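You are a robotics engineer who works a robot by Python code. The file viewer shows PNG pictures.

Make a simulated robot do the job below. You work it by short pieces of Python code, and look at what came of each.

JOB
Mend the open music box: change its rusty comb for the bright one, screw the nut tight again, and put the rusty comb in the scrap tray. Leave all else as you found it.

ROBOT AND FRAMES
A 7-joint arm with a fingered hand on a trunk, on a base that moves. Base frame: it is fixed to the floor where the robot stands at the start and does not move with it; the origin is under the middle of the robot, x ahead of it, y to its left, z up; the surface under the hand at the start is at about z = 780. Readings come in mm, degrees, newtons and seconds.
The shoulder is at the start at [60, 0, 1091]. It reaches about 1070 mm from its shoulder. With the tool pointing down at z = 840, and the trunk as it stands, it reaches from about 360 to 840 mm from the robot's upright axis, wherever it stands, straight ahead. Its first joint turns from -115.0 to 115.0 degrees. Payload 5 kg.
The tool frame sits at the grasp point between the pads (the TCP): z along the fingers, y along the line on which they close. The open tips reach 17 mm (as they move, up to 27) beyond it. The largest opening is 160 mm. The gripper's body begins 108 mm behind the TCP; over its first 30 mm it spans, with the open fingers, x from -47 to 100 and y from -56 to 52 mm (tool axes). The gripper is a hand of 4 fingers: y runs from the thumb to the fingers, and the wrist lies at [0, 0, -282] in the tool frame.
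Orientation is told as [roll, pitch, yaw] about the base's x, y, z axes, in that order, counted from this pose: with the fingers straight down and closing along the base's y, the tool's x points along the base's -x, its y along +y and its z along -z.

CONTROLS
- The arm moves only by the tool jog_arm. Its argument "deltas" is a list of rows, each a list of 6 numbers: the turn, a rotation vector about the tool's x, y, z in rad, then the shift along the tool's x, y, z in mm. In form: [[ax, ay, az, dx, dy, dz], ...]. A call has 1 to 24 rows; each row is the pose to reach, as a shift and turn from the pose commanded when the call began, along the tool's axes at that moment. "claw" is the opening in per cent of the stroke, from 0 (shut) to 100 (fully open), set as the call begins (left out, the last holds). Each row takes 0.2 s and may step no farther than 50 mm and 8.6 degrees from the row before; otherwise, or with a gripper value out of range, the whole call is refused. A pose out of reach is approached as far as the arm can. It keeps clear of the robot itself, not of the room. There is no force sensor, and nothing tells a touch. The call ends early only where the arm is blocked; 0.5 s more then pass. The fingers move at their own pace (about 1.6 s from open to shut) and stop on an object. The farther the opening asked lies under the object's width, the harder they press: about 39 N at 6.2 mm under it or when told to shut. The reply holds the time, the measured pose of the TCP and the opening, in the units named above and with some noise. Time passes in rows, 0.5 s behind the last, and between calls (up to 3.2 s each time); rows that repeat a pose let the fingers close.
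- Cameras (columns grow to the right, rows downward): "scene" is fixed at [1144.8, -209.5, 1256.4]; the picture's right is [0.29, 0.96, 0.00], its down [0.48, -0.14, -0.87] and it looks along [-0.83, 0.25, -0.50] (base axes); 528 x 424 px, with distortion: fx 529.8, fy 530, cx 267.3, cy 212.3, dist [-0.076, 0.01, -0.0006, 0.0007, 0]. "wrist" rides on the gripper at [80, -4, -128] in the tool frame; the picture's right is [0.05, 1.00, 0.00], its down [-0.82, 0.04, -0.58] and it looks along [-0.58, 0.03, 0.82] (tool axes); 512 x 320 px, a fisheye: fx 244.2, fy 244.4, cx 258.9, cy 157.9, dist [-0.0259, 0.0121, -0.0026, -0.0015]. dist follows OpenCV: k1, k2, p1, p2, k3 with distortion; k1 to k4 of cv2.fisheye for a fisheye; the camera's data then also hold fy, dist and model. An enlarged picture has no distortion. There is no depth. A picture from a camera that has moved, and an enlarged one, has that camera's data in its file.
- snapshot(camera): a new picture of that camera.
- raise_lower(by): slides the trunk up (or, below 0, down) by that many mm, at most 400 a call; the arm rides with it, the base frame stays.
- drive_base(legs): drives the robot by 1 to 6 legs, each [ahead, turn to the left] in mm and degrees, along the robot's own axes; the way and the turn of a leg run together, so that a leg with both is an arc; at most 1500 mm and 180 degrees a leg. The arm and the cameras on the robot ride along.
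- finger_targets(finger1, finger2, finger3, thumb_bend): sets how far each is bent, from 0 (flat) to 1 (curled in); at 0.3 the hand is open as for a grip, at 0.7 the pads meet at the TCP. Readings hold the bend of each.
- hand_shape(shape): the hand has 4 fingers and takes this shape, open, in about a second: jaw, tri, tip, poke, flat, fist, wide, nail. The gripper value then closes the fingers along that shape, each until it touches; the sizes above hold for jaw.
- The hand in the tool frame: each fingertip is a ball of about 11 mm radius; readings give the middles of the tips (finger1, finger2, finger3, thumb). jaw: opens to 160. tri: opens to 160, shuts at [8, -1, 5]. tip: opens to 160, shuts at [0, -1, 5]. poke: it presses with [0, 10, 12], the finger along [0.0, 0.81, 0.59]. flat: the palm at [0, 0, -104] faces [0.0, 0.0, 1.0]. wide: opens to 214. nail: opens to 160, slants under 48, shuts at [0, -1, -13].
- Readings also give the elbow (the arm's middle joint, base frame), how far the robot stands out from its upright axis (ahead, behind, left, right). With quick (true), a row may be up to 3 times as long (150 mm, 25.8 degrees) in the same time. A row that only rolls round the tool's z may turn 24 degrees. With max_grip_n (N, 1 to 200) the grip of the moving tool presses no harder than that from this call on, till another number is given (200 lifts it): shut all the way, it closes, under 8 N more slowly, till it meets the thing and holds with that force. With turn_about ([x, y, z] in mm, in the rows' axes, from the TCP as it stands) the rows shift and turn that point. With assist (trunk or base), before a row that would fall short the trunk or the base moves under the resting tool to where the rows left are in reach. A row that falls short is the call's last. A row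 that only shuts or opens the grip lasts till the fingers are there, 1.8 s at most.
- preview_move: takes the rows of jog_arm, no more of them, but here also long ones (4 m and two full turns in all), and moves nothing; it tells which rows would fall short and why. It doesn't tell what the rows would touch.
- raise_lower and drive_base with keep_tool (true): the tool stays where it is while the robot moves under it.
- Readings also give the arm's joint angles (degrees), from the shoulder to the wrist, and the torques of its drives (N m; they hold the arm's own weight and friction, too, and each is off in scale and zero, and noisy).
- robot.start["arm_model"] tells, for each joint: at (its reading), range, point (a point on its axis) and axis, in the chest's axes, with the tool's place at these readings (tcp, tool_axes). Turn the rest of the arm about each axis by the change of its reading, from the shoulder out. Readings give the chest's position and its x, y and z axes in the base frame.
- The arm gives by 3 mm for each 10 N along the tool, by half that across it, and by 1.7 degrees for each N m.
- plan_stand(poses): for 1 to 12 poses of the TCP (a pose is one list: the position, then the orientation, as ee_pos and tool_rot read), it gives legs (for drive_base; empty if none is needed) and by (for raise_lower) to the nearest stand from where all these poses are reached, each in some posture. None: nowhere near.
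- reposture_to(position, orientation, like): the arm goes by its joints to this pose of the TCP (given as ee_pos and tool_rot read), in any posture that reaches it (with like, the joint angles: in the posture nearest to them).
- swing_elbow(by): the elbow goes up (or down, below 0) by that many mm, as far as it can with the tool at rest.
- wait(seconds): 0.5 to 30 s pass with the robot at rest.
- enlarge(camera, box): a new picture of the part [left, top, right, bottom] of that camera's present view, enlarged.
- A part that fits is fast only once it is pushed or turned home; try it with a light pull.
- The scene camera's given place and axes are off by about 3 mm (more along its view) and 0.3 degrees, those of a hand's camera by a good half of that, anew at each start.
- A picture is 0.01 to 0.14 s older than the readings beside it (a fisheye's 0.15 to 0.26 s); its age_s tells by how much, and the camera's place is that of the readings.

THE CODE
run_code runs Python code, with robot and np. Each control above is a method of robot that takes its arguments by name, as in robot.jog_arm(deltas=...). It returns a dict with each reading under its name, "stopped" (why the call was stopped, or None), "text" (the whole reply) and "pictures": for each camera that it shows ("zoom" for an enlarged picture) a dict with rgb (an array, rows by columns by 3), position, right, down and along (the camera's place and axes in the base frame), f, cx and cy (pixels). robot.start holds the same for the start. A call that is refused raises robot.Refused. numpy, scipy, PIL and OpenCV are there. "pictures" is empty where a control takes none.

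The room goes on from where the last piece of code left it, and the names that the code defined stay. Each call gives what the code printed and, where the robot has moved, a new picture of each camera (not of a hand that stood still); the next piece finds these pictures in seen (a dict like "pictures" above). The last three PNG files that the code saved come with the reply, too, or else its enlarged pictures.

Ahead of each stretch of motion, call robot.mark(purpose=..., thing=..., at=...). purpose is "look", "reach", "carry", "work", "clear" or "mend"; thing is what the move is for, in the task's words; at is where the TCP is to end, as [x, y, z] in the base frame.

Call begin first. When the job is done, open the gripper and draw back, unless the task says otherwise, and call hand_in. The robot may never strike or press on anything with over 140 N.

Request:
begin()

```text
The code runs in /workdir/runs/start0.
clock: 0.0
ee_pos: [552.4, -179.0, 1022.7]
tool_rot: [0.0, 0.1, 0.0]
finger_gap: 159.9
shape: jaw
bend: [0.3, 0.3, 0.3, 0.3]
fingertips: [[29.5, 89.3, 7.2], [0.5, 89.9, 7.1], [-29.5, 89.7, 6.9], [-1.1, -92.4, 4.1]]
joint angles: [20.7, 17.7, 0.9, 99.4, -21.0, 74.0, -130.3]
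joint torques: [1.52, -23.58, -1.99, -13.31, -0.06, 0.26, -0.04]
elbow: [207.0, -52.3, 1447.2]
trunk travel left (down, up): [-700.0, 290.0]
robot x, y, heading: [0.2, -1.2, -0.0]
stands out: [618.0, 302.0, 345.0, 345.0]
chest position: [0.7, 0.5, 1090.2]
chest axes: [[1.0, 0.0, 0.0], [0.0, 1.0, 0.0], [0.0, 0.0, 1.0]]
at 0 s; pictures: scene, wrist
```

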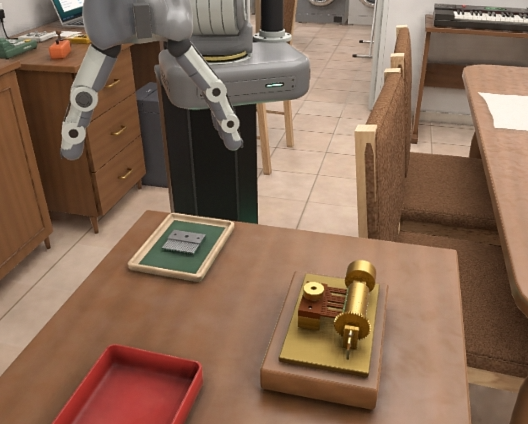

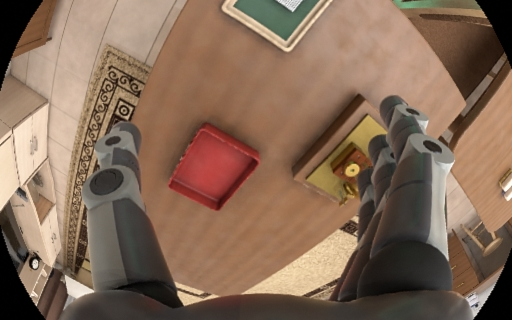

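```python
print(robot.start.keys())
for k,v in robot.start.items():
    if k not in('pictures',): print(k, v)
for k,v in robot.start['pictures'].items():
    print(k,{a:b for a,b in v.items() if a!='rgb'})
r=robot.enlarge(camera='scene',box=[270,245,400,385])
r2=robot.enlarge(camera='scene',box=[130,200,240,290])
r3=robot.enlarge(camera='scene',box=[285,270,355,340])
for x in (r,r2,r3):
    print({a:(b if a!='rgb' else b.shape) for a,b in x['pictures']['zoom'].items()})
print(r['text'])
```

```text
dict_keys(['stopped', 'text', 'clock', 'ee_pos', 'tool_rot', 'finger_gap', 'shape', 'bend', 'fingertips', 'joint angles', 'joint torques', 'elbow', 'trunk travel left (down, up)', 'robot x, y, heading', 'stands out', 'chest position', 'chest axes', 'pictures', 'arm_model'])
stopped None
text clock: 0.0
ee_pos: [552.4, -179.0, 1022.7]
tool_rot: [0.0, 0.1, 0.0]
finger_gap: 159.9
shape: jaw
bend: [0.3, 0.3, 0.3, 0.3]
fingertips: [[29.5, 89.3, 7.2], [0.5, 89.9, 7.1], [-29.5, 89.7, 6.9], [-1.1, -92.4, 4.1]]
joint angles: [20.7, 17.7, 0.9, 99.4, -21.0, 74.0, -130.3]
joint torques: [1.52, -23.58, -1.99, -13.31, -0.06, 0.26, -0.04]
elbow: [207.0, -52.3, 1447.2]
trunk travel left (down, up): [-700.0, 290.0]
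robot x, y, heading: [0.2, -1.2, -0.0]
stands out: [618.0, 302.0, 345.0, 345.0]
chest position: [0.7, 0.5, 1090.2]
chest axes: [[1.0, 0.0, 0.0], [0.0, 1.0, 0.0], [0.0, 0.0, 1.0]]
clock 0.0
ee_pos [552.4, -179.0, 1022.7]
tool_rot [0.0, 0.1, 0.0]
finger_gap 159.9
shape jaw
bend [0.3, 0.3, 0.3, 0.3]
fingertips [[29.5, 89.3, 7.2], [0.5, 89.9, 7.1], [-29.5, 89.7, 6.9], [-1.1, -92.4, 4.1]]
joint angles [20.7, 17.7, 0.9, 99.4, -21.0, 74.0, -130.3]
joint torques [1.52, -23.58, -1.99, -13.31, -0.06, 0.26, -0.04]
elbow [207.0, -52.3, 1447.2]
trunk travel left (down, up) [-700.0, 290.0]
robot x, y, heading [0.2, -1.2, -0.0]
stands out [618.0, 302.0, 345.0, 345.0]
chest position [0.7, 0.5, 1090.2]
chest axes [[1.0, 0.0, 0.0], [0.0, 1.0, 0.0], [0.0, 0.0, 1.0]]
arm_model {'at': [20.67, 17.72, 0.9, 99.43, -20.98, 74.04, -130.33], 'range': [[-112.0, 112.0], [-18.0, 155.0], [-147.0, 147.0], [2.0, 147.0], [-164.0, 164.0], [-164.0, 164.0], [-172.0, 172.0]], 'point': [[59.9, 0.0, -99.9], [59.9, 0.0, 0.1], [93.0, -12.5, 110.6], [205.5, -54.3, 356.6], [327.9, -98.2, 334.4], [551.9, -178.3, 212.4], [551.9, -178.3, 142.4]], 'axis': [[0.0, 0.0, -1.0], [0.3529, 0.9356, 0.0], [0.2847, -0.1074, 0.9526], [0.3389, 0.9408, 0.0048], [0.8379, -0.2995, -0.4563], [0.5604, 0.6601, -0.5002], [0.0001, -0.0002, -1.0]], 'slides': [False, False, False, False, False, False, False], 'tcp': [551.9, -178.3, -69.3], 'tool_axes': [[-1.0, 0.0, -0.0001], [0.0, 1.0, -0.0002], [0.0001, -0.0002, -1.0]]}
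scene {'position': array([1144.8, -209.5, 1256.4]), 'right': array([0.2877, 0.9577, 0.    ]), 'down': array([ 0.4771, -0.1433, -0.8671]), 'along': array([-0.8304,  0.2495, -0.4981]), 'f': 529.8, 'cx': 267.3, 'cy': 212.3, 'fy': 530.0, 'dist': array([-0.076 ,  0.01  , -0.0006,  0.0007,  0.    ]), 'model': 'radial', 'age_s': 0.1}
wrist {'position': array([ 471.7, -182.3, 1150.8]), 'right': array([-5.120e-02,  9.987e-01, -1.000e-04]), 'down': array([0.8151, 0.0418, 0.5779]), 'along': array([ 0.5771,  0.0295, -0.8161]), 'f': 244.2, 'cx': 258.9, 'cy': 157.9, 'fy': 244.4, 'dist': array([-0.0259,  0.0121, -0.0026, -0.0015]), 'model': 'fisheye', 'age_s': 0.195}
{'position': array([1144.8, -209.5, 1256.4]), 'right': array([0.2877, 0.9577, 0.    ]), 'down': array([ 0.4771, -0.1433, -0.8671]), 'along': array([-0.8304,  0.2495, -0.4981]), 'f': 1582.7, 'cx': 59.1, 'cy': -97.8, 'age_s': 0.1, 'rgb': (425, 528, 3)}
{'position': array([1144.8, -209.5, 1256.4]), 'right': array([0.2877, 0.9577, 0.    ]), 'down': array([ 0.4771, -0.1433, -0.8671]), 'along': array([-0.8304,  0.2495, -0.4981]), 'f': 2483.5, 'cx': 652.2, 'cy': 57.9, 'age_s': 0.1, 'rgb': (425, 528, 3)}
{'position': array([1144.8, -209.5, 1256.4]), 'right': array([0.2877, 0.9577, 0.    ]), 'down': array([ 0.4771, -0.1433, -0.8671]), 'along': array([-0.8304,  0.2495, -0.4981]), 'f': 3182.4, 'cx': -54.4, 'cy': -347.2, 'age_s': 0.1, 'rgb': (425, 528, 3)}
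2.99 times; it has an f, cx and cy of its own
at 0 s; pictures: 002_zoom.png, 003_zoom.png, 004_zoom.png
```

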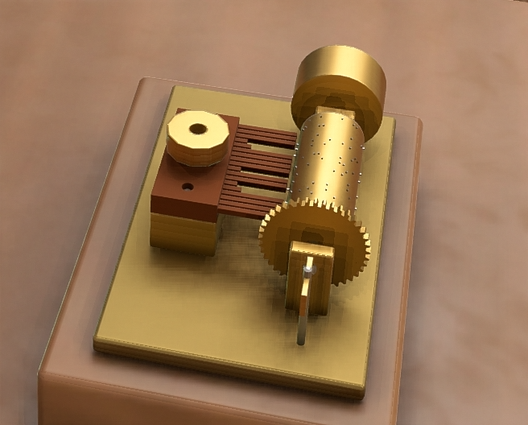

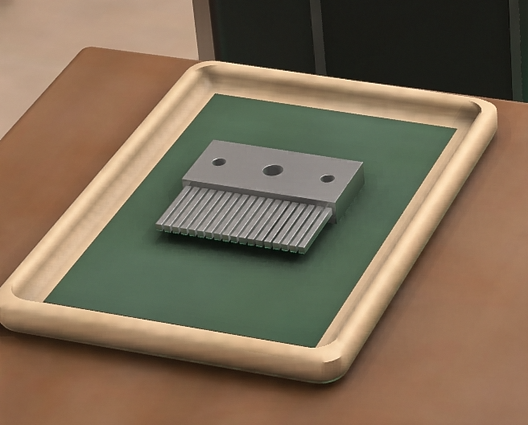

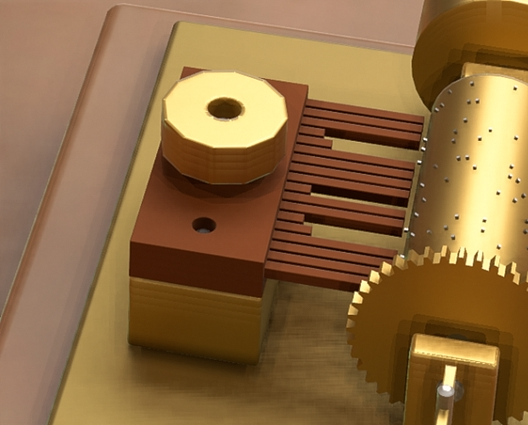

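```python
import cv2, pickle
from PIL import Image
from scipy.spatial.transform import Rotation as Rot
Z={}
Z['box0']=r['pictures']['zoom'];Z['tray0']=r2['pictures']['zoom'];Z['nut0']=r3['pictures']['zoom']
def ray(p,u,v):
    if p.get('model')=='fisheye':
        K=np.array([[p['f'],0,p['cx']],[0,p['fy'],p['cy']],[0,0,1.]])
        xy=cv2.fisheye.undistortPoints(np.array([[[u,v]]],float),K,np.array(p['dist'],float))[0,0]
    elif p.get('model')=='radial':
        K=np.array([[p['f'],0,p['cx']],[0,p['fy'],p['cy']],[0,0,1.]])
        xy=cv2.undistortPoints(np.array([[[u,v]]],float),K,np.array(p['dist'],float))[0,0]
    else:
        xy=[(u-p['cx'])/p['f'],(v-p['cy'])/p['f']]
    d=xy[0]*np.array(p['right'])+xy[1]*np.array(p['down'])+np.array(p['along'])
    return np.array(p['position'],float),d/np.linalg.norm(d)
def onz(p,u,v,z):
    o,d=ray(p,u,v); return o+d*(z-o[2])/d[2]
def proj(p,X):
    X=np.atleast_2d(np.array(X,float))-p['position']
    c=np.stack([X@p['right'],X@p['down'],X@p['along']],1)
    if p.get('model')=='fisheye':
        K=np.array([[p['f'],0,p['cx']],[0,p['fy'],p['cy']],[0,0,1.]])
        return cv2.fisheye.projectPoints(c[None],np.zeros(3),np.zeros(3),K,np.array(p['dist'],float))[0][0]
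    if p.get('model')=='radial':
        K=np.array([[p['f'],0,p['cx']],[0,p['fy'],p['cy']],[0,0,1.]])
        return cv2.projectPoints(c,np.zeros(3),np.zeros(3),K,np.array(p['dist'],float))[0][:,0]
    return np.stack([c[:,0]/c[:,2]*p['f']+p['cx'],c[:,1]/c[:,2]*p['f']+p['cy']],1)
def tri(*obs):
    A=np.zeros((3,3));b=np.zeros(3);R=[]
    for p,u,v in obs:
        o,d=ray(p,u,v);M=np.eye(3)-np.outer(d,d);A+=M;b+=M@o;R.append((o,M))
    X=np.linalg.solve(A,b)
    return X,[float(np.linalg.norm(M@(X-o))) for o,M in R]
def zoom(cam,box,name=None):
    z=robot.enlarge(camera=cam,box=[int(round(b)) for b in box])['pictures']['zoom']
    if name: Z[name]=z
    return z
zoom('wrist',[290,105,400,215],'wbox0')
zoom('wrist',[215,0,335,60],'wtray0')
zoom('wrist',[160,115,270,215],'wred0')
```

```text
at 0 s; pictures: 005_zoom.png, 006_zoom.png, 007_zoom.png
```

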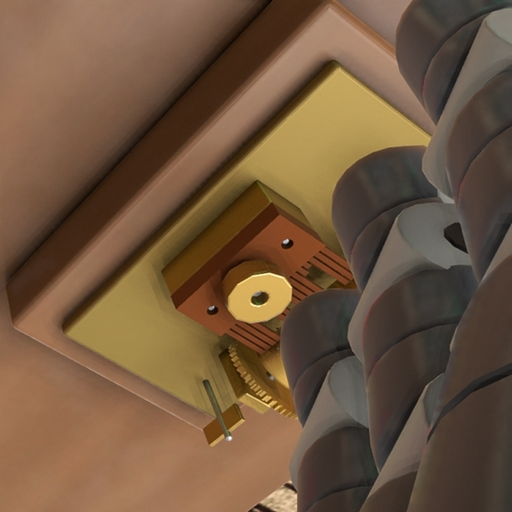

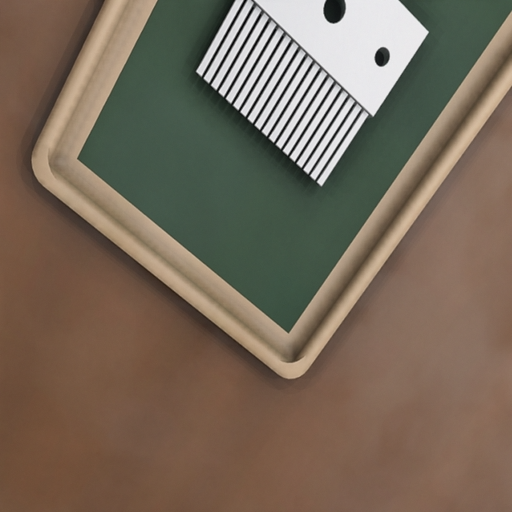

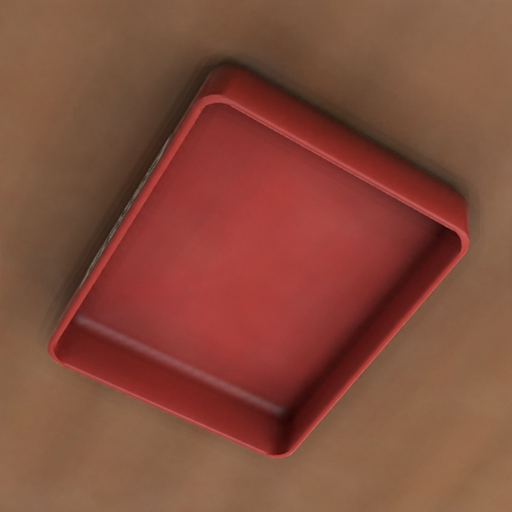

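```python
zoom('wrist',[328,148,372,192],'wnut0')
zoom('wrist',[266,0,316,30],'wcomb0')
zoom('scene',[155,220,215,265],'comb0')
print(tri((Z['nut0'],225,108),(Z['wbox0'],259,298)))
print(tri((Z['nut0'],204,225),(Z['wbox0'],212,310)))
print(tri((Z['nut0'],130,243),(Z['wbox0'],176,305)))
print(tri((Z['tray0'],273,170),(Z['wtray0'],334,9)))
print(tri((Z['tray0'],327,179),(Z['wtray0'],382,56)))
print(tri((Z['tray0'],364,163),(Z['wtray0'],428,32)))
print(tri((Z['tray0'],315,347),(Z['wtray0'],289,332)))
print(tri((Z['tray0'],44,302),(Z['wtray0'],78,158)))
```

```text
(array([689.20784008, -20.22951941, 869.34158923]), [4.930221095638219, 4.930221095638271])
(array([706.10683265, -30.46238581, 856.42382917]), [4.861167101461473, 4.86116710146151])
(array([705.22871959, -45.14260422, 855.06171427]), [4.813153842552697, 4.8131538425527145])
(array([ 428.59132509, -133.46673894,  804.69401316]), [5.285123827638867, 5.285123827638892])
(array([ 438.55875239, -116.76737546,  803.87077194]), [5.222138249779312, 5.22213824977936])
(array([ 432.11976502, -103.2077236 ,  803.54608665]), [5.573043114442779, 5.5730431144428])
(array([ 517.99486168, -135.3977297 ,  794.60062411]), [5.07089356409622, 5.07089356409624])
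(array([ 469.39171743, -213.40644358,  795.72746465]), [4.635311218855752, 4.635311218855771])
at 0 s; pictures: 008_zoom.png, 009_zoom.png, 010_zoom.png
```

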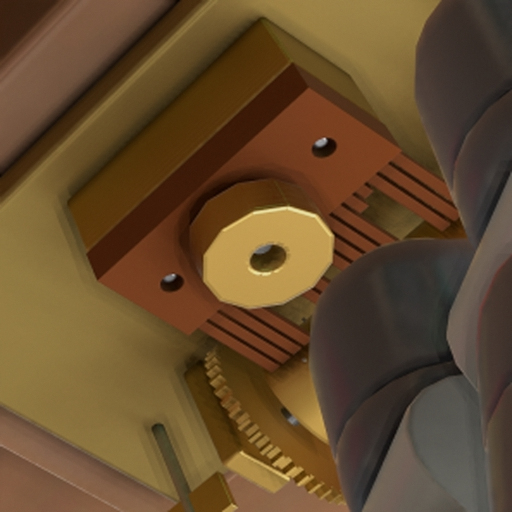

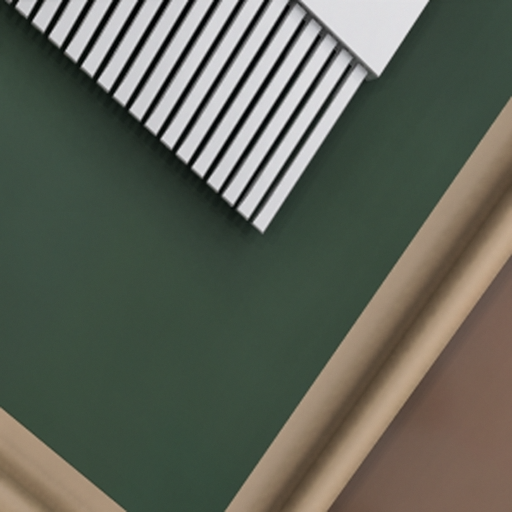

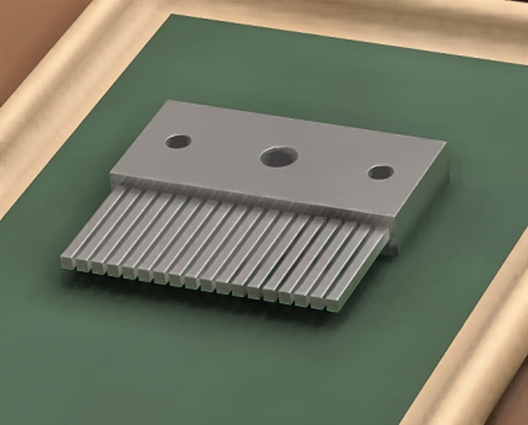

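```python
w=Z['wnut0']
for nm,(u,v),z in [('h1',(171,282),856),('h2',(324,147),856),('nut',(267,258),869),('c1',(100,276),856),('c2',(308,88),856),('c3',(401,150),856),('c4',(191,334),856)]:
    print(nm,onz(w,u,v,z).round(1))
s=Z['nut0']
for nm,(u,v),z in [('h1',(204,225),856),('nut',(225,108),869),('nutL',(163,108),869),('nutR',(287,112),869),('c1',(130,243),856),('c2',(183,68),856),('c3',(308,85),856),('c4',(266,261),856)]:
    print(nm,onz(s,u,v,z).round(1))
s=Z['comb0']
for nm,(u,v),z in [('h1',(179,142),800),('h0',(279,157),800),('h2',(381,173),800),('c1',(168,100),800),('c2',(447,141),800),('c3',(394,217),800),('c4',(109,173),800),('t1',(61,256),798),('t2',(337,301),798)]:
    print(nm,onz(s,u,v,z).round(1))
w=Z['wred0']
for u,v in [(210,96),(470,240),(282,458),(46,355)]: print(onz(w,u,v,810).round(1))
ps=[]
for i in range(8):
    x=robot.snapshot(camera='wrist'); 
    ps.append(np.r_[x['pictures']['wrist']['position'],x['pictures']['wrist']['along']])
print(x.keys(),x['text'])
print(np.array(ps))
```

```text
h1 [704.9 -35.6 856. ]
h2 [671.  -15.1 856. ]
nut [687.9 -25.5 869. ]
c1 [704.1 -50.  856. ]
c2 [658.  -22.1 856. ]
c3 [ 6.709e+02 -4.000e-01  8.560e+02]
c4 [718.1 -28.1 856. ]
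h1 [703.2 -24.9 856. ]
nut [685.9 -14.5 869. ]
nutL [682.4 -26.2 869. ]
nutR [690.6  -3.4 869. ]
c1 [704.1 -40.3 856. ]
c2 [655.7 -11.5 856. ]
c3 [668.3  11.  856. ]
c4 [716.4 -17.4 856. ]
h1 [ 410.1 -144.1  800. ]
h0 [ 420.5 -127.3  800. ]
h2 [ 431.3 -110.3  800. ]
c1 [ 394.8 -144.   800. ]
c2 [424.  -96.7 800. ]
c3 [ 446.5 -110.7  800. ]
c4 [ 417.  -157.9  800. ]
t1 [ 438.9 -169.4  798. ]
t2 [ 467.2 -124.7  798. ]
[ 661.2 -265.3  810. ]
[ 721.6 -166.6  810. ]
[ 853.7 -248.3  810. ]
[ 793.2 -347.9  810. ]
dict_keys(['stopped', 'text', 'taken', 'pictures']) taken
[[ 4.7170e+02 -1.8230e+02  1.1508e+03  5.7710e-01  2.9500e-02 -8.1610e-01]
 [ 4.7170e+02 -1.8230e+02  1.1508e+03  5.7710e-01  2.9500e-02 -8.1610e-01]
 [ 4.7170e+02 -1.8230e+02  1.1508e+03  5.7710e-01  2.9500e-02 -8.1610e-01]
 [ 4.7170e+02 -1.8230e+02  1.1508e+03  5.7710e-01  2.9500e-02 -8.1610e-01]
 [ 4.7170e+02 -1.8230e+02  1.1508e+03  5.7710e-01  2.9500e-02 -8.1610e-01]
 [ 4.7170e+02 -1.8230e+02  1.1508e+03  5.7710e-01  2.9500e-02 -8.1610e-01]
 [ 4.7170e+02 -1.8230e+02  1.1508e+03  5.7710e-01  2.9500e-02 -8.1610e-01]
 [ 4.7170e+02 -1.8230e+02  1.1508e+03  5.7710e-01  2.9500e-02 -8.1610e-01]]
at 0 s; pictures: none, as the robot has not moved
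```

```python
R0=np.diag([-1.,1,-1])
def RY(psi): return Rot.from_euler('z',psi,degrees=True).as_matrix()@R0
def Rread(rot): return Rot.from_euler('xyz',rot,degrees=True).as_matrix()@R0
cmd={'p':np.array([552.3,-178.7,1022.2]),'psi':0.0}
def rows_for(path):
    R=RY(cmd['psi']);out=[]
    for p,psi in path:
        d=R.T@(np.array(p,float)-cmd['p'])
        out.append([0,0,float(-np.radians(psi-cmd['psi'])),*map(float,d)])
    return out
N=np.array([688,-22,880.])
for seq in ([(N,0),(N,30),(N,45),(N,58.8),(N,70)],[(N+[0,0,60],-90),(N+[0,0,60],-180),(N,-250),(N,-270),(N,-280),(N,-290),(N,-301)]):
    x=robot.preview_move(deltas=rows_for(seq)); print(x['text']); print({k:v for k,v in x.items() if k!='text'})
```

```text
every row is in reach
fingertips at the last pose, as now bent (base frame): [[593.0, -19.0, 872.0], [603.0, 9.0, 872.0], [613.0, 37.0, 872.0], [774.0, -53.0, 875.0]]
{'stopped': None, 'every row is in reach': '', 'fingertips at the last pose, as now bent (base frame)': [[593.0, -19.0, 872.0], [603.0, 9.0, 872.0], [613.0, 37.0, 872.0], [774.0, -53.0, 875.0]], 'pictures': {}}
every row is in reach
fingertips at the last pose, as now bent (base frame): [[595.0, -1.0, 872.0], [611.0, 25.0, 872.0], [626.0, 50.0, 872.0], [767.0, -69.0, 875.0]]
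{'stopped': None, 'every row is in reach': '', 'fingertips at the last pose, as now bent (base frame)': [[595.0, -1.0, 872.0], [611.0, 25.0, 872.0], [626.0, 50.0, 872.0], [767.0, -69.0, 875.0]], 'pictures': {}}
at 0 s; pictures: scene, wrist
```

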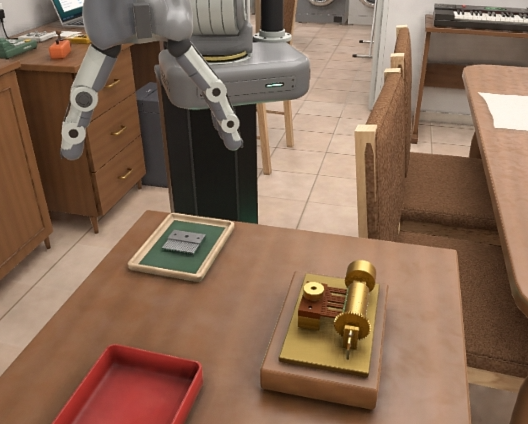

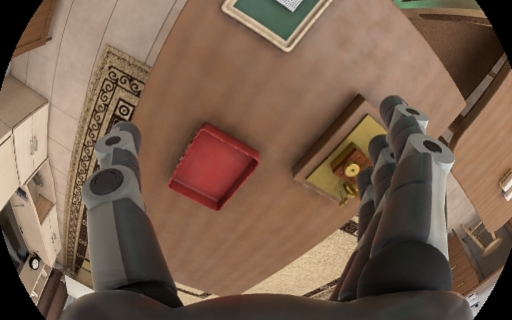

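```python
from scipy.optimize import least_squares
AM=robot.start['arm_model']
def fk(q):
    T=np.eye(4)
    for i in range(7):
        a=np.array(AM['axis'][i]);p=np.array(AM['point'][i])
        R=Rot.from_rotvec(a/np.linalg.norm(a)*np.radians(q[i]-AM['at'][i])).as_matrix()
        M=np.eye(4);M[:3,:3]=R;M[:3,3]=p-R@p;T=T@M
    return T[:3,:3]@np.array(AM['tcp'])+T[:3,3], T[:3,:3]@np.array(AM['tool_axes']).T
def ik(p,psi,q0,q3=None):
    def f(q):
        P,R=fk(q)
        return np.r_[P+[0,0,1091]-p,300*Rot.from_matrix(R@RY(psi).T).as_rotvec(),(q[2]-(q0[2] if q3 is None else q3))]
    s=least_squares(f,q0);return s.x.round(1),round(s.cost,3)
q=np.array(AM['at'])
for q3 in(-20,0,20):
  print(q3,ik(N,0,q,q3),ik(N,58.8,q,q3),ik([425,-130,805],-31.7,q,q3))
for a in (80,100,120):
    print(a,robot.preview_move(deltas=rows_for([(N,0),(N,a)]))['text'][:300])
zoom('scene',[40,70,130,170],'thumb0')
zoom('scene',[180,70,270,170],'fing0')
```

```text
-20 (array([ -11.4,   42.8,  -20. ,   84. ,   -1.6,   65.7, -120.7]), np.float64(0.0)) (array([ -11.4,   42.8,  -20. ,   84. ,   -1.6,   65.7, -179.5]), np.float64(0.0)) (array([   1.3,   25. ,  -20. ,  132.3,   12.2,   29.4, -103.2]), np.float64(0.0))
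0 (array([   2. ,   41.2,   -0. ,   84. ,  -17.4,   64.2, -109.4]), np.float64(0.0)) (array([   2. ,   41.2,   -0. ,   84. ,  -17.4,   64.2, -168.2]), np.float64(0.0)) (array([ 19.6,  23.6,  -0. , 132.3,  -7.1,  27.8, -85. ]), np.float64(0.0))
20 (array([ 15.4,  42.8,  20. ,  84. , -34.2,  65.7, -99.1]), np.float64(0.0)) (array([  15.4,   42.8,   20. ,   84. ,  -34.2,   65.7, -157.9]), np.float64(0.0)) (array([ 38. ,  25. ,  20. , 132.3, -27.2,  29.4, -67.5]), np.float64(0.0))
80 every row is in reach
fingertips at the last pose, as now bent (base frame): [[594.0, -36.0, 872.0], [599.0, -6.0, 872.0], [604.0, 24.0, 872.0], [778.0, -38.0, 875.0]]
100 would fall short: row 2 (row 2: joint 7 at its end (1 is at the shoulder); short by 0.0 mm and 10.0 degrees; another posture of the arm reaches the last pose; with assist the robot looks for a place from which the rows are in reach)
fingertips at the last pose, as now bent (base frame): [[604.0, -67
120 would fall short: row 2 (row 2: joint 7 at its end (1 is at the shoulder); short by 2.0 mm and 30.0 degrees; another posture of the arm reaches the last pose; with assist the robot looks for a place from which the rows are in reach)
fingertips at the last pose, as now bent (base frame): [[625.0, -93
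at 0 s; pictures: scene, wrist, 025_zoom.png, 026_zoom.png
```

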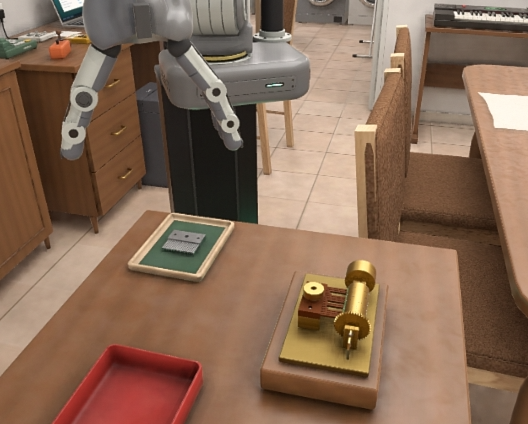

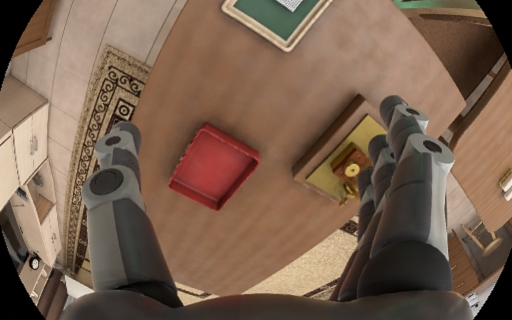

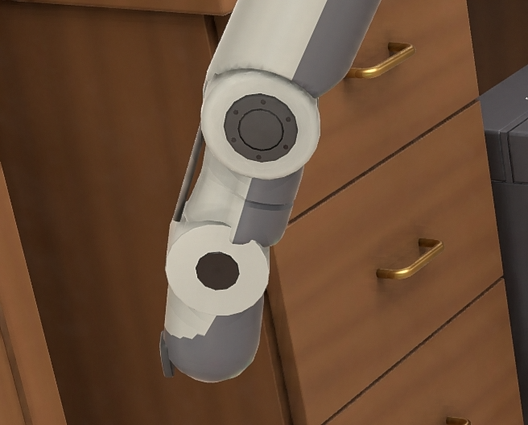

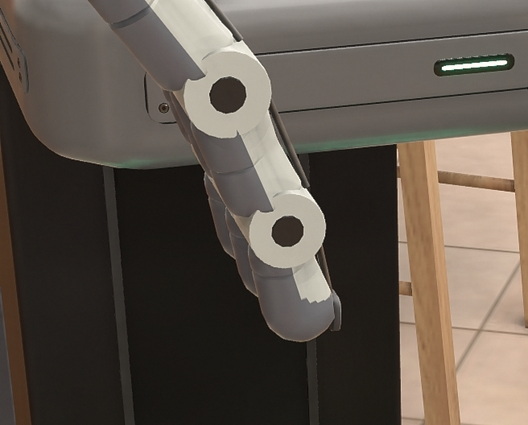

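```python
st=robot.start
tips=np.array(st['ee_pos'])+np.array(st['fingertips'])@Rread(st['tool_rot']).T
print(tips)
print(proj(Z['thumb0'],tips[3]),proj(Z['fing0'],tips[2]),Z['thumb0']['f'])
print(proj(st['pictures']['wrist'],tips))
LOG=[]
def brief(r):
    LOG.append({k:v for k,v in r.items() if k!='pictures'})
    print('t',r.get('clock'),'pos',r['ee_pos'],'rot',r['tool_rot'],'cmd',cmd['p'].round(1),round(cmd['psi'],1),'gap',r['finger_gap'],'stop',r['stopped'])
    print('  tips',r['fingertips'],'bend',r['bend'])
    print('  q',r['joint angles'],'tau',r['joint torques'],'chest',r['chest position'])
def jog(path,**kw):
    global last
    r=robot.jog_arm(deltas=rows_for(path),**kw)
    cmd['p']=np.array(path[-1][0],float);cmd['psi']=float(path[-1][1])
    last=r;brief(r)
    if r['stopped']: print(r['text'])
    return r
def ease(n):
    t=np.arange(1,n+1)/n
    return t
def line(p,psi,n):
    p=np.array(p,float)
    return [(cmd['p']+(p-cmd['p'])*t,cmd['psi']+(psi-cmd['psi'])*t) for t in ease(n)]
robot.mark(purpose='reach',thing='nut',at=[688,-22,876])
r=robot.hand_shape(shape='tip');brief(r)
r=jog(line([640,-85,975],-121,15),claw=32)
```

```text
[[ 522.88747857  -89.7        1015.55149815]
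 [ 551.88760893  -89.1        1015.60088348]
 [ 581.8879123   -89.3        1015.74852332]
 [ 553.49284248 -271.4        1018.59808638]]
[[182.91184925 353.33891346]] [[274.26419624 324.28720263]] 2196.1
[[393.40526381 109.12019762]
 [382.41584133 145.57134256]
 [370.1787183  177.88293349]
 [126.14266741 138.7107215 ]]
t 0.9 pos [552.4, -179.0, 1022.7] rot [0.0, 0.1, 0.0] cmd [ 552.3 -178.7 1022.2] 0.0 gap 159.9 stop None
  tips [[29.3, 123.0, -13.3], [0.5, 89.9, 7.1], [-30.4, 122.5, -13.9], [0.0, -92.8, 3.7]] bend [0.03, 0.3, 0.03, 0.25]
  q [20.7, 17.7, 0.9, 99.4, -21.0, 74.0, -130.3] tau [1.46, -24.29, -1.27, -13.1, -0.01, 0.19, 0.0] chest [0.7, 0.5, 1090.2]
t 4.4 pos [640.1, -83.6, 974.9] rot [-0.1, 0.0, -121.0] cmd [640. -85. 975.] -121.0 gap 51.3 stop None
  tips [[30.4, 123.6, -12.8], [0.4, 36.1, 6.1], [-29.9, 122.8, -13.1], [-0.4, -38.4, 4.3]] bend [0.02, 0.57, 0.02, 0.57]
  q [-4.3, 29.9, -17.2, 89.7, -10.6, 72.8, -4.5] tau [2.38, -28.64, -3.73, -13.38, -0.16, 0.25, -0.04] chest [0.8, 0.4, 1090.2]
at 4 s; pictures: scene, wrist
```

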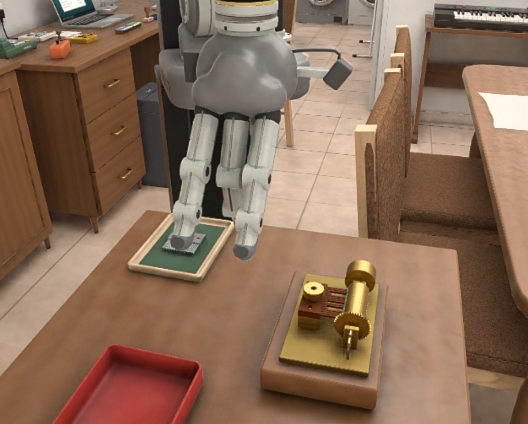

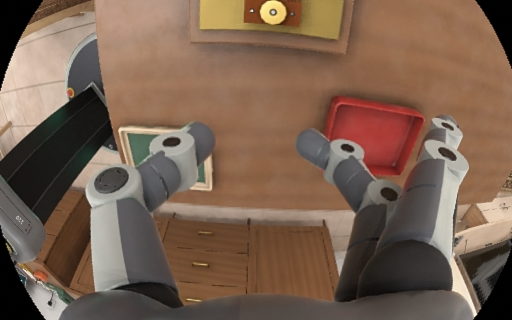

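```python
Z['w1']=seen['wrist'];Z['s1']=seen['scene']
z=zoom('wrist',[238,0,308,45],'wnut1')
print({a:b for a,b in z.items() if a!='rgb'},z['rgb'].shape)
zoom('wrist',[180,0,360,70],'wbox1')
zoom('scene',[320,255,390,365],'cyl0')
```

```text
{'position': array([ 676.9,  -13.8, 1102.6]), 'right': array([ 8.827e-01, -4.698e-01,  2.000e-04]), 'down': array([-0.3837, -0.7207,  0.5773]), 'along': array([-0.271 , -0.5097, -0.8165]), 'f': 1491.3, 'cx': 150.8, 'cy': 1209.6, 'age_s': 0.216} (512, 512, 3)
at 4 s; pictures: 031_zoom.png, 032_zoom.png, 033_zoom.png
```

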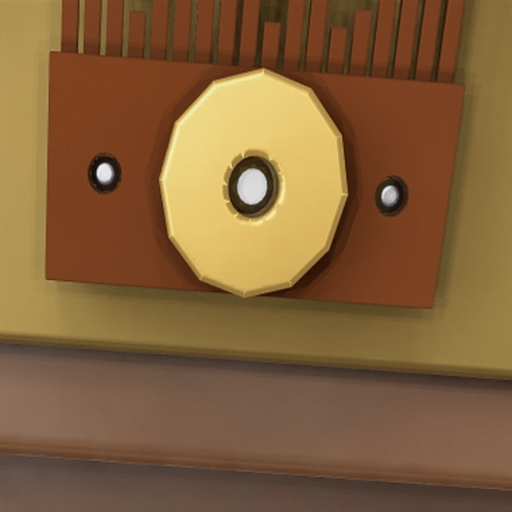

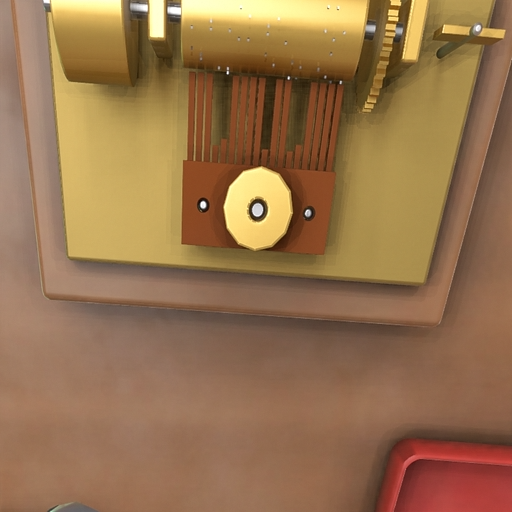

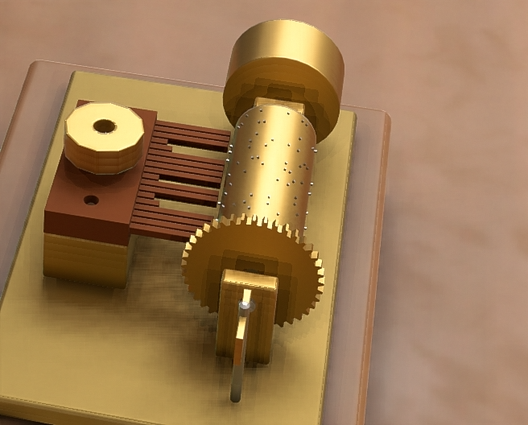

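```python
a,b=Z['wnut0'],Z['wnut1']
for nm,p0,p1 in [('nut',(267,258),(253.5,185)),('hA',(171,282),(392,196)),('hB',(324,147),(104.5,173)),('cAback',(100,276),(433,308)),('cBback',(308,88),(46,279)),('cBfront',(401,150),(50,51)),('cAfront',(191,334),(464,86))]:
    print(nm,tri((a,*p0),(b,*p1)), )
print('fan',tri((Z['wbox0'],228,439),(Z['wbox1'],477,29)))
print('plate',tri((Z['wbox0'],335,62),(Z['wbox1'],67,260)),tri((Z['wbox0'],63,329),(Z['wbox1'],426,284)))
print('wood',tri((Z['wbox0'],14,325),(Z['wbox1'],440,324)))
```

```text
nut (array([688.04753395, -23.85927363, 867.74317619]), [1.2681172477046359, 1.2681172477045126])
hA (array([704.79873102, -34.30870507, 855.04646911]), [1.1494223514032846, 1.1494223514034472])
hB (array([671.16237044, -13.5015435 , 854.72148898]), [1.1414666228438766, 1.1414666228440242])
cAback (array([704.58950549, -48.97997721, 854.69881507]), [0.6950063587545415, 0.6950063587544512])
cBback (array([657.98329777, -20.46303555, 854.82916194]), [1.2641371377889115, 1.2641371377888315])
cBfront (array([671.21271983,   1.38118014, 854.63509648]), [1.124488767594483, 1.1244887675943702])
cAfront (array([717.61199077, -27.35524544, 855.7959665 ]), [0.8739939470396959, 0.873993947039625])
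fan (array([767.45132773, -14.25321747, 865.55446813]), [1.1797397490726242, 1.1797397490725816])
plate (array([608.64646227,  -3.0751978 , 824.25825538]), [1.573372141090255, 1.5733721410900858]) (array([743.49956563, -84.67673271, 824.89266573]), [0.44280574233759057, 0.44280574233771436])
wood (array([ 746.23631244, -105.77299128,  819.66084109]), [0.8543234613309476, 0.8543234613308194])
at 4 s; pictures: none, as the robot has not moved
```

```python
r=jog(line([688,-24,925],-211,11),claw=28)
Z['w2']=robot.snapshot(camera='wrist')['pictures']['wrist']
def zoom_at(cam,X,half,name=None,p=None):
    if p is None: p=robot.snapshot(camera=cam)['pictures'][cam]
    u,v=proj(p,X)[0]
    H,W=p['rgb'].shape[:2]
    u=min(max(u,half),W-half);v=min(max(v,half),H-half)
    return zoom(cam,[u-half,v-half,u+half,v+half],name)
z=zoom_at('wrist',[688,-24,860],45,'wnut2',Z['w2'])
zoom('scene',[230,150,410,340],'s2')
```

```text
t 7.1 pos [686.7, -24.8, 924.3] rot [-0.1, -0.1, 148.7] cmd [688. -24. 925.] -211.0 gap 44.3 stop None
  tips [[30.3, 124.0, -15.5], [-0.5, 32.3, 6.2], [-30.0, 121.9, -11.8], [0.8, -34.4, 4.4]] bend [0.02, 0.59, 0.03, 0.59]
  q [-21.0, 42.9, -35.8, 82.5, 5.7, 74.5, 81.0] tau [2.27, -31.91, -6.76, -11.7, -0.03, -0.01, -0.02] chest [0.8, 0.4, 1090.2]
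at 7 s; pictures: scene, wrist, 036_zoom.png, 037_zoom.png
```

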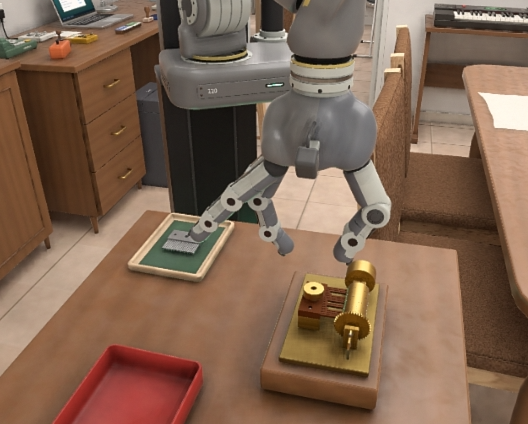

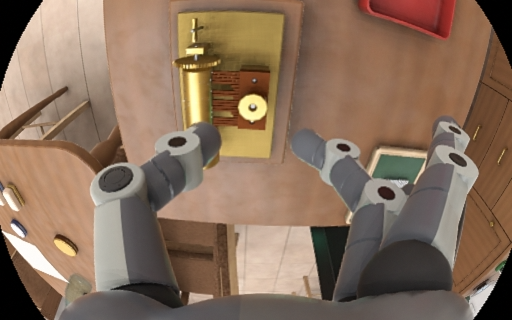

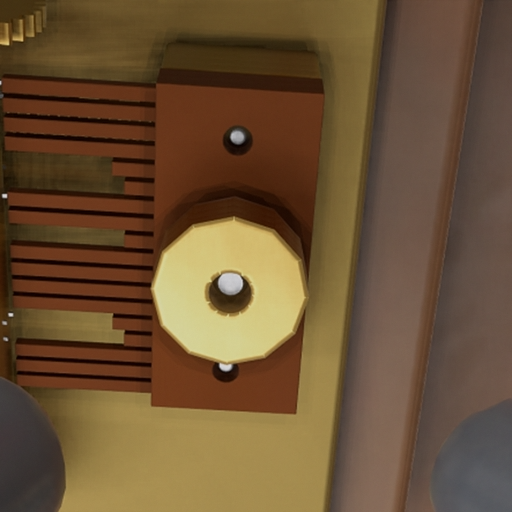

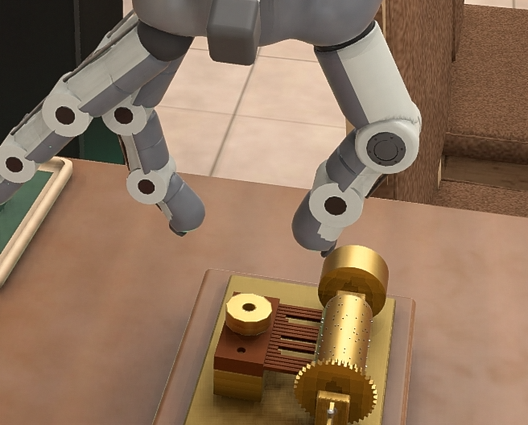

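```python
Z['s2full']=seen['scene']
zoom('scene',[255,215,305,265],'fin2')
zoom('scene',[322,220,372,270],'thu2')
zoom('wrist',[150,105,240,195],'wthu2')
print(Z['fin2']['f'])
for nm,p0,p1,p2 in [('nut',(267,258),(253.5,185),(229.5,292)),('hA',(171,282),(392,196),(237.5,140)),('cAback',(100,276),(433,308),(324,93)),('cBback',(308,88),(46,279),(296,413)),('cBfront',(401,150),(50,51),(151,405))]:
    print(nm,tri((Z['wnut0'],*p0),(Z['wnut1'],*p1),(Z['wnut2'],*p2)), )
```

```text
4496.3
nut (array([688.78540643, -22.44627285, 866.92794583]), [2.0084561580062927, 1.578498159639969, 2.3116574673183656])
hA (array([705.51404825, -32.9235861 , 854.23693508]), [1.9311314816419043, 1.4879546876320138, 2.344285281084599])
cAback (array([705.32507933, -47.70712642, 853.7239293 ]), [1.4172759047064838, 1.3979906490728422, 2.1908549990349697])
cBback (array([658.56003295, -18.93786422, 854.12042571]), [2.1623702926332315, 1.5218833160630836, 2.525396417183762])
cBfront (array([671.92727681,   2.935329  , 853.87799833]), [1.940856309379203, 1.5580422028251644, 2.4581750151365234])
at 7 s; pictures: 039_zoom.png, 040_zoom.png, 041_zoom.png
```

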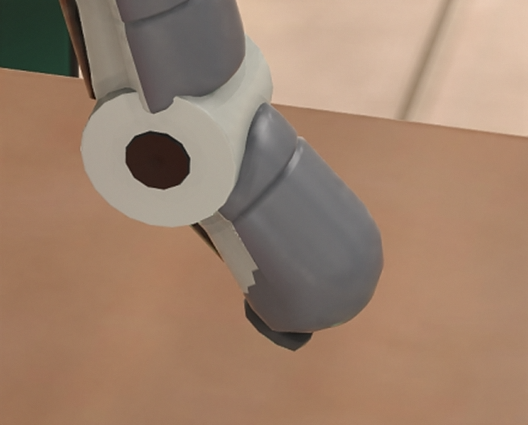

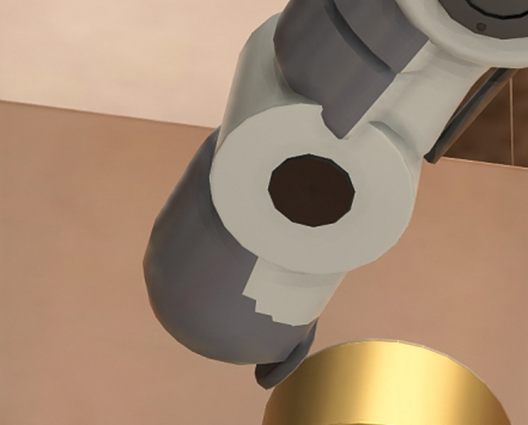

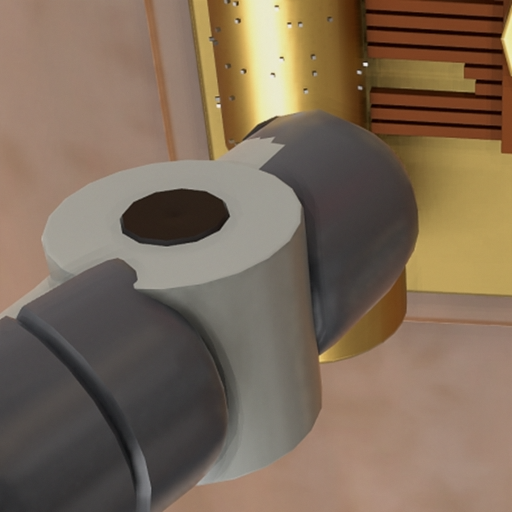

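```python
import copy
OBS=[] # (view id, picture, point name, u, v)
def add(view,pic,d):
    for k,(u,v) in d.items(): OBS.append((view,Z[pic] if isinstance(pic,str) else pic,k,u,v))
add('w0','wnut0',dict(nut=(267,258),hA=(171,282),hB=(324,147),cAb=(100,276),cBb=(308,88),cBf=(401,150),cAf=(191,334)))
add('w0','wbox0',dict(fan=(228,439),plB=(335,62)))
add('w0','wtray0',dict(n0=(334,9),n2=(382,56),nc2=(428,32),nc3=(373,117),feltR=(289,332),feltL=(78,158),nt2=(321,185),nt1=(196,71)))
add('w1','wnut1',dict(nut=(253.5,185),hA=(392,196),hB=(104.5,173),cAb=(433,308),cBb=(46,279),cBf=(50,51),cAf=(464,86)))
add('w1','wbox1',dict(fan=(477,29),plB=(67,260)))
add('w2','wnut2',dict(nut=(229.5,292),hA=(237.5,140),cAb=(324,93),cBb=(296,413),cBf=(151,405),cAf=(156,82)))
add('s','nut0',dict(nut=(225,108),hA=(204,225),cAb=(130,243),cBb=(183,68),cBf=(308,85),cAf=(266,261)))
add('s','cyl0',dict(fan=(245,306)))
add('s','comb0',dict(n0=(279,157),n2=(381,173),nc2=(447,141),nc3=(394,217),nt2=(337,301),nt1=(61,256)))
add('s','tray0',dict(feltR=(315,347),feltL=(44,302)))
TCPc=None
# TCP in wrist camera frame
wp=st['pictures']['wrist'];Rc=np.stack([wp['right'],wp['down'],wp['along']],1)
TCPc=Rc.T@(np.array(st['ee_pos'])-wp['position'])
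TOOLc=Rc.T@Rread(st['tool_rot'])
print(TCPc)
def corr(p,cam,dm,dv=None):
    q=dict(p);R=np.stack([p['right'],p['down'],p['along']],1);o=np.array(p['position'],float)
    if dv is not None:
        t=o+R@TCPc;Q=Rot.from_rotvec(np.radians(dv[3:])).as_matrix()
        o=t+dv[:3]+Q@(o-t);R=Q@R
    o=o+R@dm[:3];R=R@Rot.from_rotvec(np.radians(dm[3:])).as_matrix()
    q['position']=o;q['right'],q['down'],q['along']=R.T
    return q
KNOWN=[] # (view,pic,X,u,v,sigma_mm)
def tipsw(r): return np.array(r['ee_pos'])+np.array(r['fingertips'])@Rread(r['tool_rot']).T
t2=tipsw(last)
KNOWN+=[('s',Z['thumb0'],tips[3],214,337,1.2),('s',Z['fing0'],tips[2],297,305,1.2),('s',Z['fin2'],t2[1],309,258,1.2),('s',Z['thu2'],t2[3],232,275,1.2)]
CAL={'w':np.zeros(6),'s':np.zeros(6)};PT={};DV={}
def ba(verbose=True):
    names=sorted({o[2] for o in OBS});views=sorted({o[0] for o in OBS if o[0]!='s'})
    X0=[]
    for n in names:
        X0.append(PT[n] if n in PT else tri(*[(o[1],o[3],o[4]) for o in OBS if o[2]==n])[0])
    x0=np.r_[CAL['w'],CAL['s'],np.concatenate([DV.get(v,np.zeros(6)) for v in views]),np.ravel(X0)]
    pre=[]
    for o in OBS:
        p=o[1];_,d=ray(p,o[3],o[4]);R=np.stack([p['right'],p['down'],p['along']],1);pre.append(R.T@d)
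    def f(x,det=False):
        dw,ds=x[:6],x[6:12];dv=x[12:12+6*len(views)].reshape(-1,6);X=x[12+6*len(views):].reshape(-1,3)
        res=[dw[:3]/1.8,dw[3:]/0.2,ds[:3]/4,ds[3:]/0.35,(dv[:,:3]/0.45).ravel(),(dv[:,3:]/0.08).ravel()]
        D=[]
        for o,dc in zip(OBS,pre):
            q=corr(o[1],0,ds) if o[0]=='s' else corr(o[1],0,dw,dv[views.index(o[0])])
            R=np.stack([q['right'],q['down'],q['along']],1)
            c=R.T@(X[names.index(o[2])]-q['position']);L=np.linalg.norm(c)
            e=np.cross(c/L,dc);sg=0.0004 if o[0]=='s' else 0.0009
            res.append(e/sg);D.append((o[0],o[2],round(float(np.linalg.norm(e)*L),2)))
        for v,p,Xk,u,vv,sg in KNOWN:
            q=corr(p,0,ds if v=='s' else dw);oo,d=ray(q,u,vv);e=np.cross(Xk-oo,d);res.append(e/sg);D.append((v,'known',round(float(np.linalg.norm(e)),2)))
        return D if det else np.concatenate(res)
    s=least_squares(f,x0,loss='soft_l1',f_scale=2.0);x=s.x
    cov=np.linalg.inv(s.jac.T@s.jac);sd=np.sqrt(np.diag(cov))
    CAL['w']=x[:6];CAL['s']=x[6:12]
    for i,v in enumerate(views): DV[v]=x[12+6*i:18+6*i]
    k=12+6*len(views)
    for i,n in enumerate(names): PT[n]=x[k+3*i:k+3*i+3]
    if verbose:
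        print('cost',s.cost,'w',CAL['w'].round(2),sd[:6].round(2),'\ns',CAL['s'].round(2))
        for v in views: print(v,DV[v].round(2))
        for i,n in enumerate(names): print(n,PT[n].round(2),sd[k+3*i:k+3*i+3].round(2))
        print([d for d in f(x,True) if d[2]>0.35])
np.set_printoptions(suppress=True,linewidth=160)
ba()
```

```text
[ -0.82332  -8.11248 151.21173]
cost 22.94290674870441 w [ 0.45 -0.76 -0.29  0.26  0.2   0.01] [0.8  0.81 1.01 0.15 0.15 0.16] 
s [-4.9   1.89 -4.41 -0.39 -0.11  0.2 ]
w0 [ 0.11 -0.09  0.12  0.02  0.01 -0.16]
w1 [-0.11  0.15 -0.03  0.   -0.01  0.07]
w2 [-0.07 -0.3  -0.1  -0.01 -0.01  0.07]
cAb [706.15 -47.42 850.44] [0.45 0.43 1.05]
cAf [719.68 -25.32 851.21] [0.49 0.5  1.06]
cBb [658.67 -18.35 850.98] [0.45 0.48 1.05]
cBf [672.14   3.73 851.13] [0.49 0.55 1.08]
fan [770.65 -11.54 860.19] [0.63 0.61 1.07]
feltL [ 466.49 -217.46  786.08] [0.85 0.73 1.56]
feltR [ 516.34 -138.07  786.41] [0.67 0.57 1.42]
hA [706.21 -32.3  851.06] [0.46 0.46 1.05]
hB [672.13 -11.27 850.82] [0.49 0.52 1.18]
n0 [ 424.89 -135.88  795.41] [0.96 0.74 1.73]
n2 [ 435.25 -118.81  795.08] [0.92 0.72 1.7 ]
nc2 [ 428.8  -105.36  795.51] [0.95 0.75 1.73]
nc3 [ 450.73 -119.11  795.36] [0.85 0.69 1.62]
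nt1 [ 441.77 -178.01  792.76] [0.9  0.72 1.64]
nt2 [ 469.91 -133.12  792.47] [0.79 0.65 1.55]
nut [689.19 -21.79 864.11] [0.45 0.48 1.01]
plB [608.77  -0.6  820.15] [0.56 0.59 1.25]
[('w0', 'cAb', 0.79), ('w0', 'cAf', 0.58), ('w0', 'plB', 0.4), ('s', 'cBb', 0.57), ('s', 'cBf', 0.4), ('s', 'cAf', 0.49), ('s', 'known', 0.94), ('s', 'known', 0.51), ('s', 'known', 0.65)]
at 7 s; pictures: none, as the robot has not moved
```

```python
robot.mark(purpose='reach',thing='nut',at=[689.2,-21.8,871])
r=jog(line([689.5,-21.8,886],-286,9),claw=25)
Z['w3']=robot.snapshot(camera='wrist')['pictures']['wrist']
z=zoom_at('wrist',[689,-22,864],50,'wnut3',Z['w3'])
zoom('scene',[265,235,365,335],'s3')
```

```text
t 9.4 pos [689.0, -21.0, 884.7] rot [0.2, -0.2, 73.7] cmd [689.5 -21.8 886. ] -286.0 gap 40.3 stop None
  tips [[29.3, 124.9, -14.5], [0.1, 29.7, 6.3], [-30.3, 123.5, -12.5], [-0.1, -33.1, 3.9]] bend [0.01, 0.6, 0.02, 0.6]
  q [-31.2, 54.1, -54.3, 83.6, 23.9, 78.4, 143.4] tau [2.0, -32.28, -11.92, -9.6, -0.16, 0.12, -0.04] chest [0.3, 0.6, 1093.4]
at 9 s; pictures: scene, wrist, 044_zoom.png, 045_zoom.png
```

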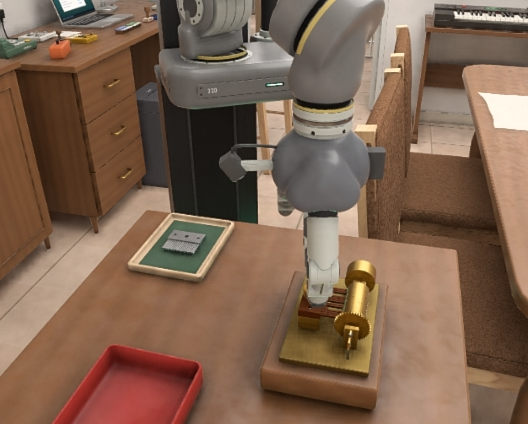

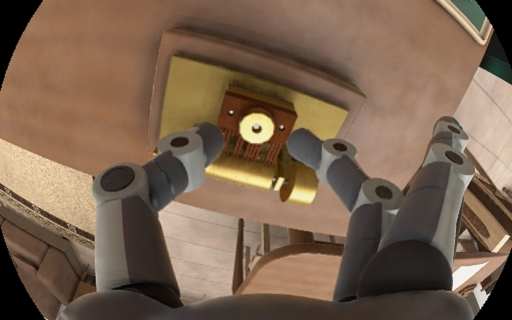

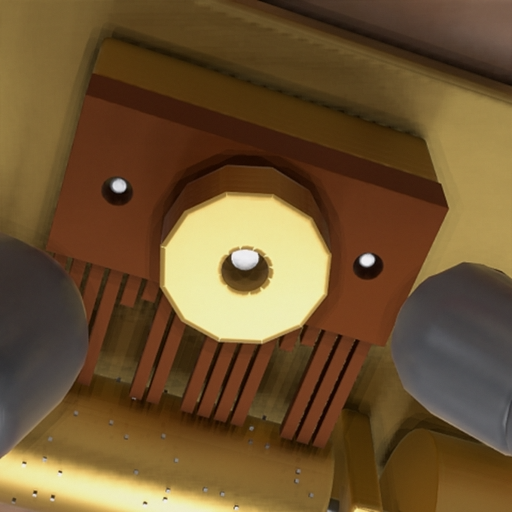

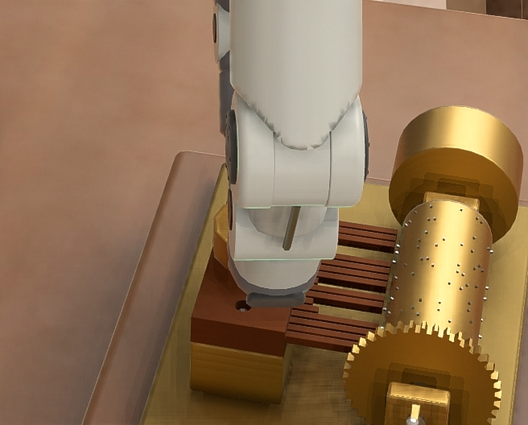

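```python
add('w3','wnut3',dict(nut=(246.5,269),hA=(117.5,191),hB=(368,266),cAb=(86,93),cBb=(448,209),cBf=(386,346),cAf=(48,247)))
ba()
def toolpose(p):
    R=np.stack([p['right'],p['down'],p['along']],1)
    return np.array(p['position'])+R@TCPc, R@TOOLc
def C(p,cam='w'): return corr(p,0,CAL[cam])
q=C(Z['wnut3'])
print(onz(q,246.5,269,PT['nut'][2]), last['ee_pos'])
for u,v in [(161,251),(331,250),(161,285),(328,287)]: print(onz(q,u,v,PT['nut'][2]).round(2))
print(proj(q,tipsw(last)))
```

```text
cost 29.93731835456381 w [ 1.19 -0.23  0.05  0.31  0.11 -0.09] [0.62 0.73 0.9  0.14 0.13 0.16] 
s [-5.1   2.72 -3.83 -0.31 -0.12  0.26]
w0 [ 0.07 -0.15  0.09  0.01  0.03 -0.19]
w1 [-0.23  0.17 -0.16 -0.    0.    0.07]
w2 [ 0.18 -0.61 -0.2  -0.01 -0.01  0.05]
w3 [-0.05  0.42  0.25  0.   -0.02  0.03]
cAb [706.02 -47.82 850.62] [0.35 0.34 0.97]
cAf [719.34 -25.8  850.92] [0.4  0.4  0.99]
cBb [658.62 -18.71 851.3 ] [0.35 0.38 0.99]
cBf [671.86   3.32 851.14] [0.38 0.44 1.01]
fan [770.37 -11.94 860.09] [0.54 0.51 1.01]
feltL [ 466.7  -217.56  786.89] [0.79 0.69 1.46]
feltR [ 516.46 -138.33  787.06] [0.6  0.55 1.32]
hA [706.02 -32.69 851.17] [0.36 0.37 0.97]
hB [672.01 -11.66 851.  ] [0.36 0.42 1.05]
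n0 [ 425.23 -136.12  796.23] [0.84 0.71 1.64]
n2 [ 435.57 -119.08  795.87] [0.8 0.7 1.6]
nc2 [ 429.14 -105.67  796.31] [0.82 0.73 1.64]
nc3 [ 451.01 -119.38  796.12] [0.74 0.66 1.53]
nt1 [ 442.05 -178.17  793.58] [0.81 0.68 1.54]
nt2 [ 470.13 -133.37  793.2 ] [0.69 0.62 1.45]
nut [688.91 -22.22 864.06] [0.35 0.38 0.94]
plB [608.61  -1.06 820.47] [0.48 0.51 1.2 ]
[('w0', 'cAb', 0.91), ('w0', 'cAf', 0.73), ('w0', 'plB', 0.52), ('s', 'cBb', 0.68), ('s', 'cBf', 0.36), ('s', 'cAf', 0.66), ('s', 'known', 0.91), ('s', 'known', 0.38)]
[688.84615199 -22.84133947 864.05713219] [689.0, -21.0, 884.7]
[699.9  -28.4  864.06]
[676.56 -23.02 864.06]
[701.38 -23.16 864.06]
[678.13 -17.3  864.06]
[[1416.26139316  252.31902442]
 [ 469.916718    342.09220916]
 [1129.68270113  631.46411053]
 [  -4.42589135  331.41079716]]
at 9 s; pictures: none, as the robot has not moved
```

```python
NX,NY=689.4,-23.0
r=jog(line([NX,NY,871.5],-286,3))
zoom('scene',[280,260,350,330],'s4')
r=jog([(cmd['p'],cmd['psi'])],claw=0)
Z['w4']=robot.snapshot(camera='wrist')['pictures']['wrist']
z=zoom_at('wrist',[689,-22,864],55,'wnut4',Z['w4'])
zoom('scene',[280,260,350,330],'s4b')
```

```text
t 10.3 pos [688.9, -22.0, 869.5] rot [0.2, -0.1, 74.0] cmd [689.4 -23.  871.5] -286.0 gap 40.3 stop None
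  tips [[29.3, 124.9, -14.5], [0.1, 29.7, 6.3], [-30.3, 123.5, -12.5], [-0.1, -33.1, 3.9]] bend [0.01, 0.6, 0.02, 0.6]
  q [-30.9, 55.1, -53.6, 83.9, 25.2, 76.9, 143.2] tau [1.81, -32.38, -12.38, -9.33, -0.03, 0.04, 0.01] chest [0.5, 0.6, 1093.4]
t 12.2 pos [688.0, -22.3, 874.6] rot [0.2, -0.2, 74.0] cmd [689.4 -23.  871.5] -286.0 gap 16.9 stop None
  tips [[29.8, 112.2, -4.8], [0.1, 11.9, 2.9], [-29.0, 111.9, -3.4], [0.4, -12.0, 0.5]] bend [0.12, 0.7, 0.13, 0.67]
  q [-31.0, 54.8, -53.7, 84.0, 25.0, 77.2, 143.1] tau [2.09, -26.68, -10.01, -9.89, 0.23, -1.44, -0.06] chest [-1.5, 1.1, 1092.6]
at 12 s; pictures: scene, wrist, 048_zoom.png, 051_zoom.png, 052_zoom.png
```

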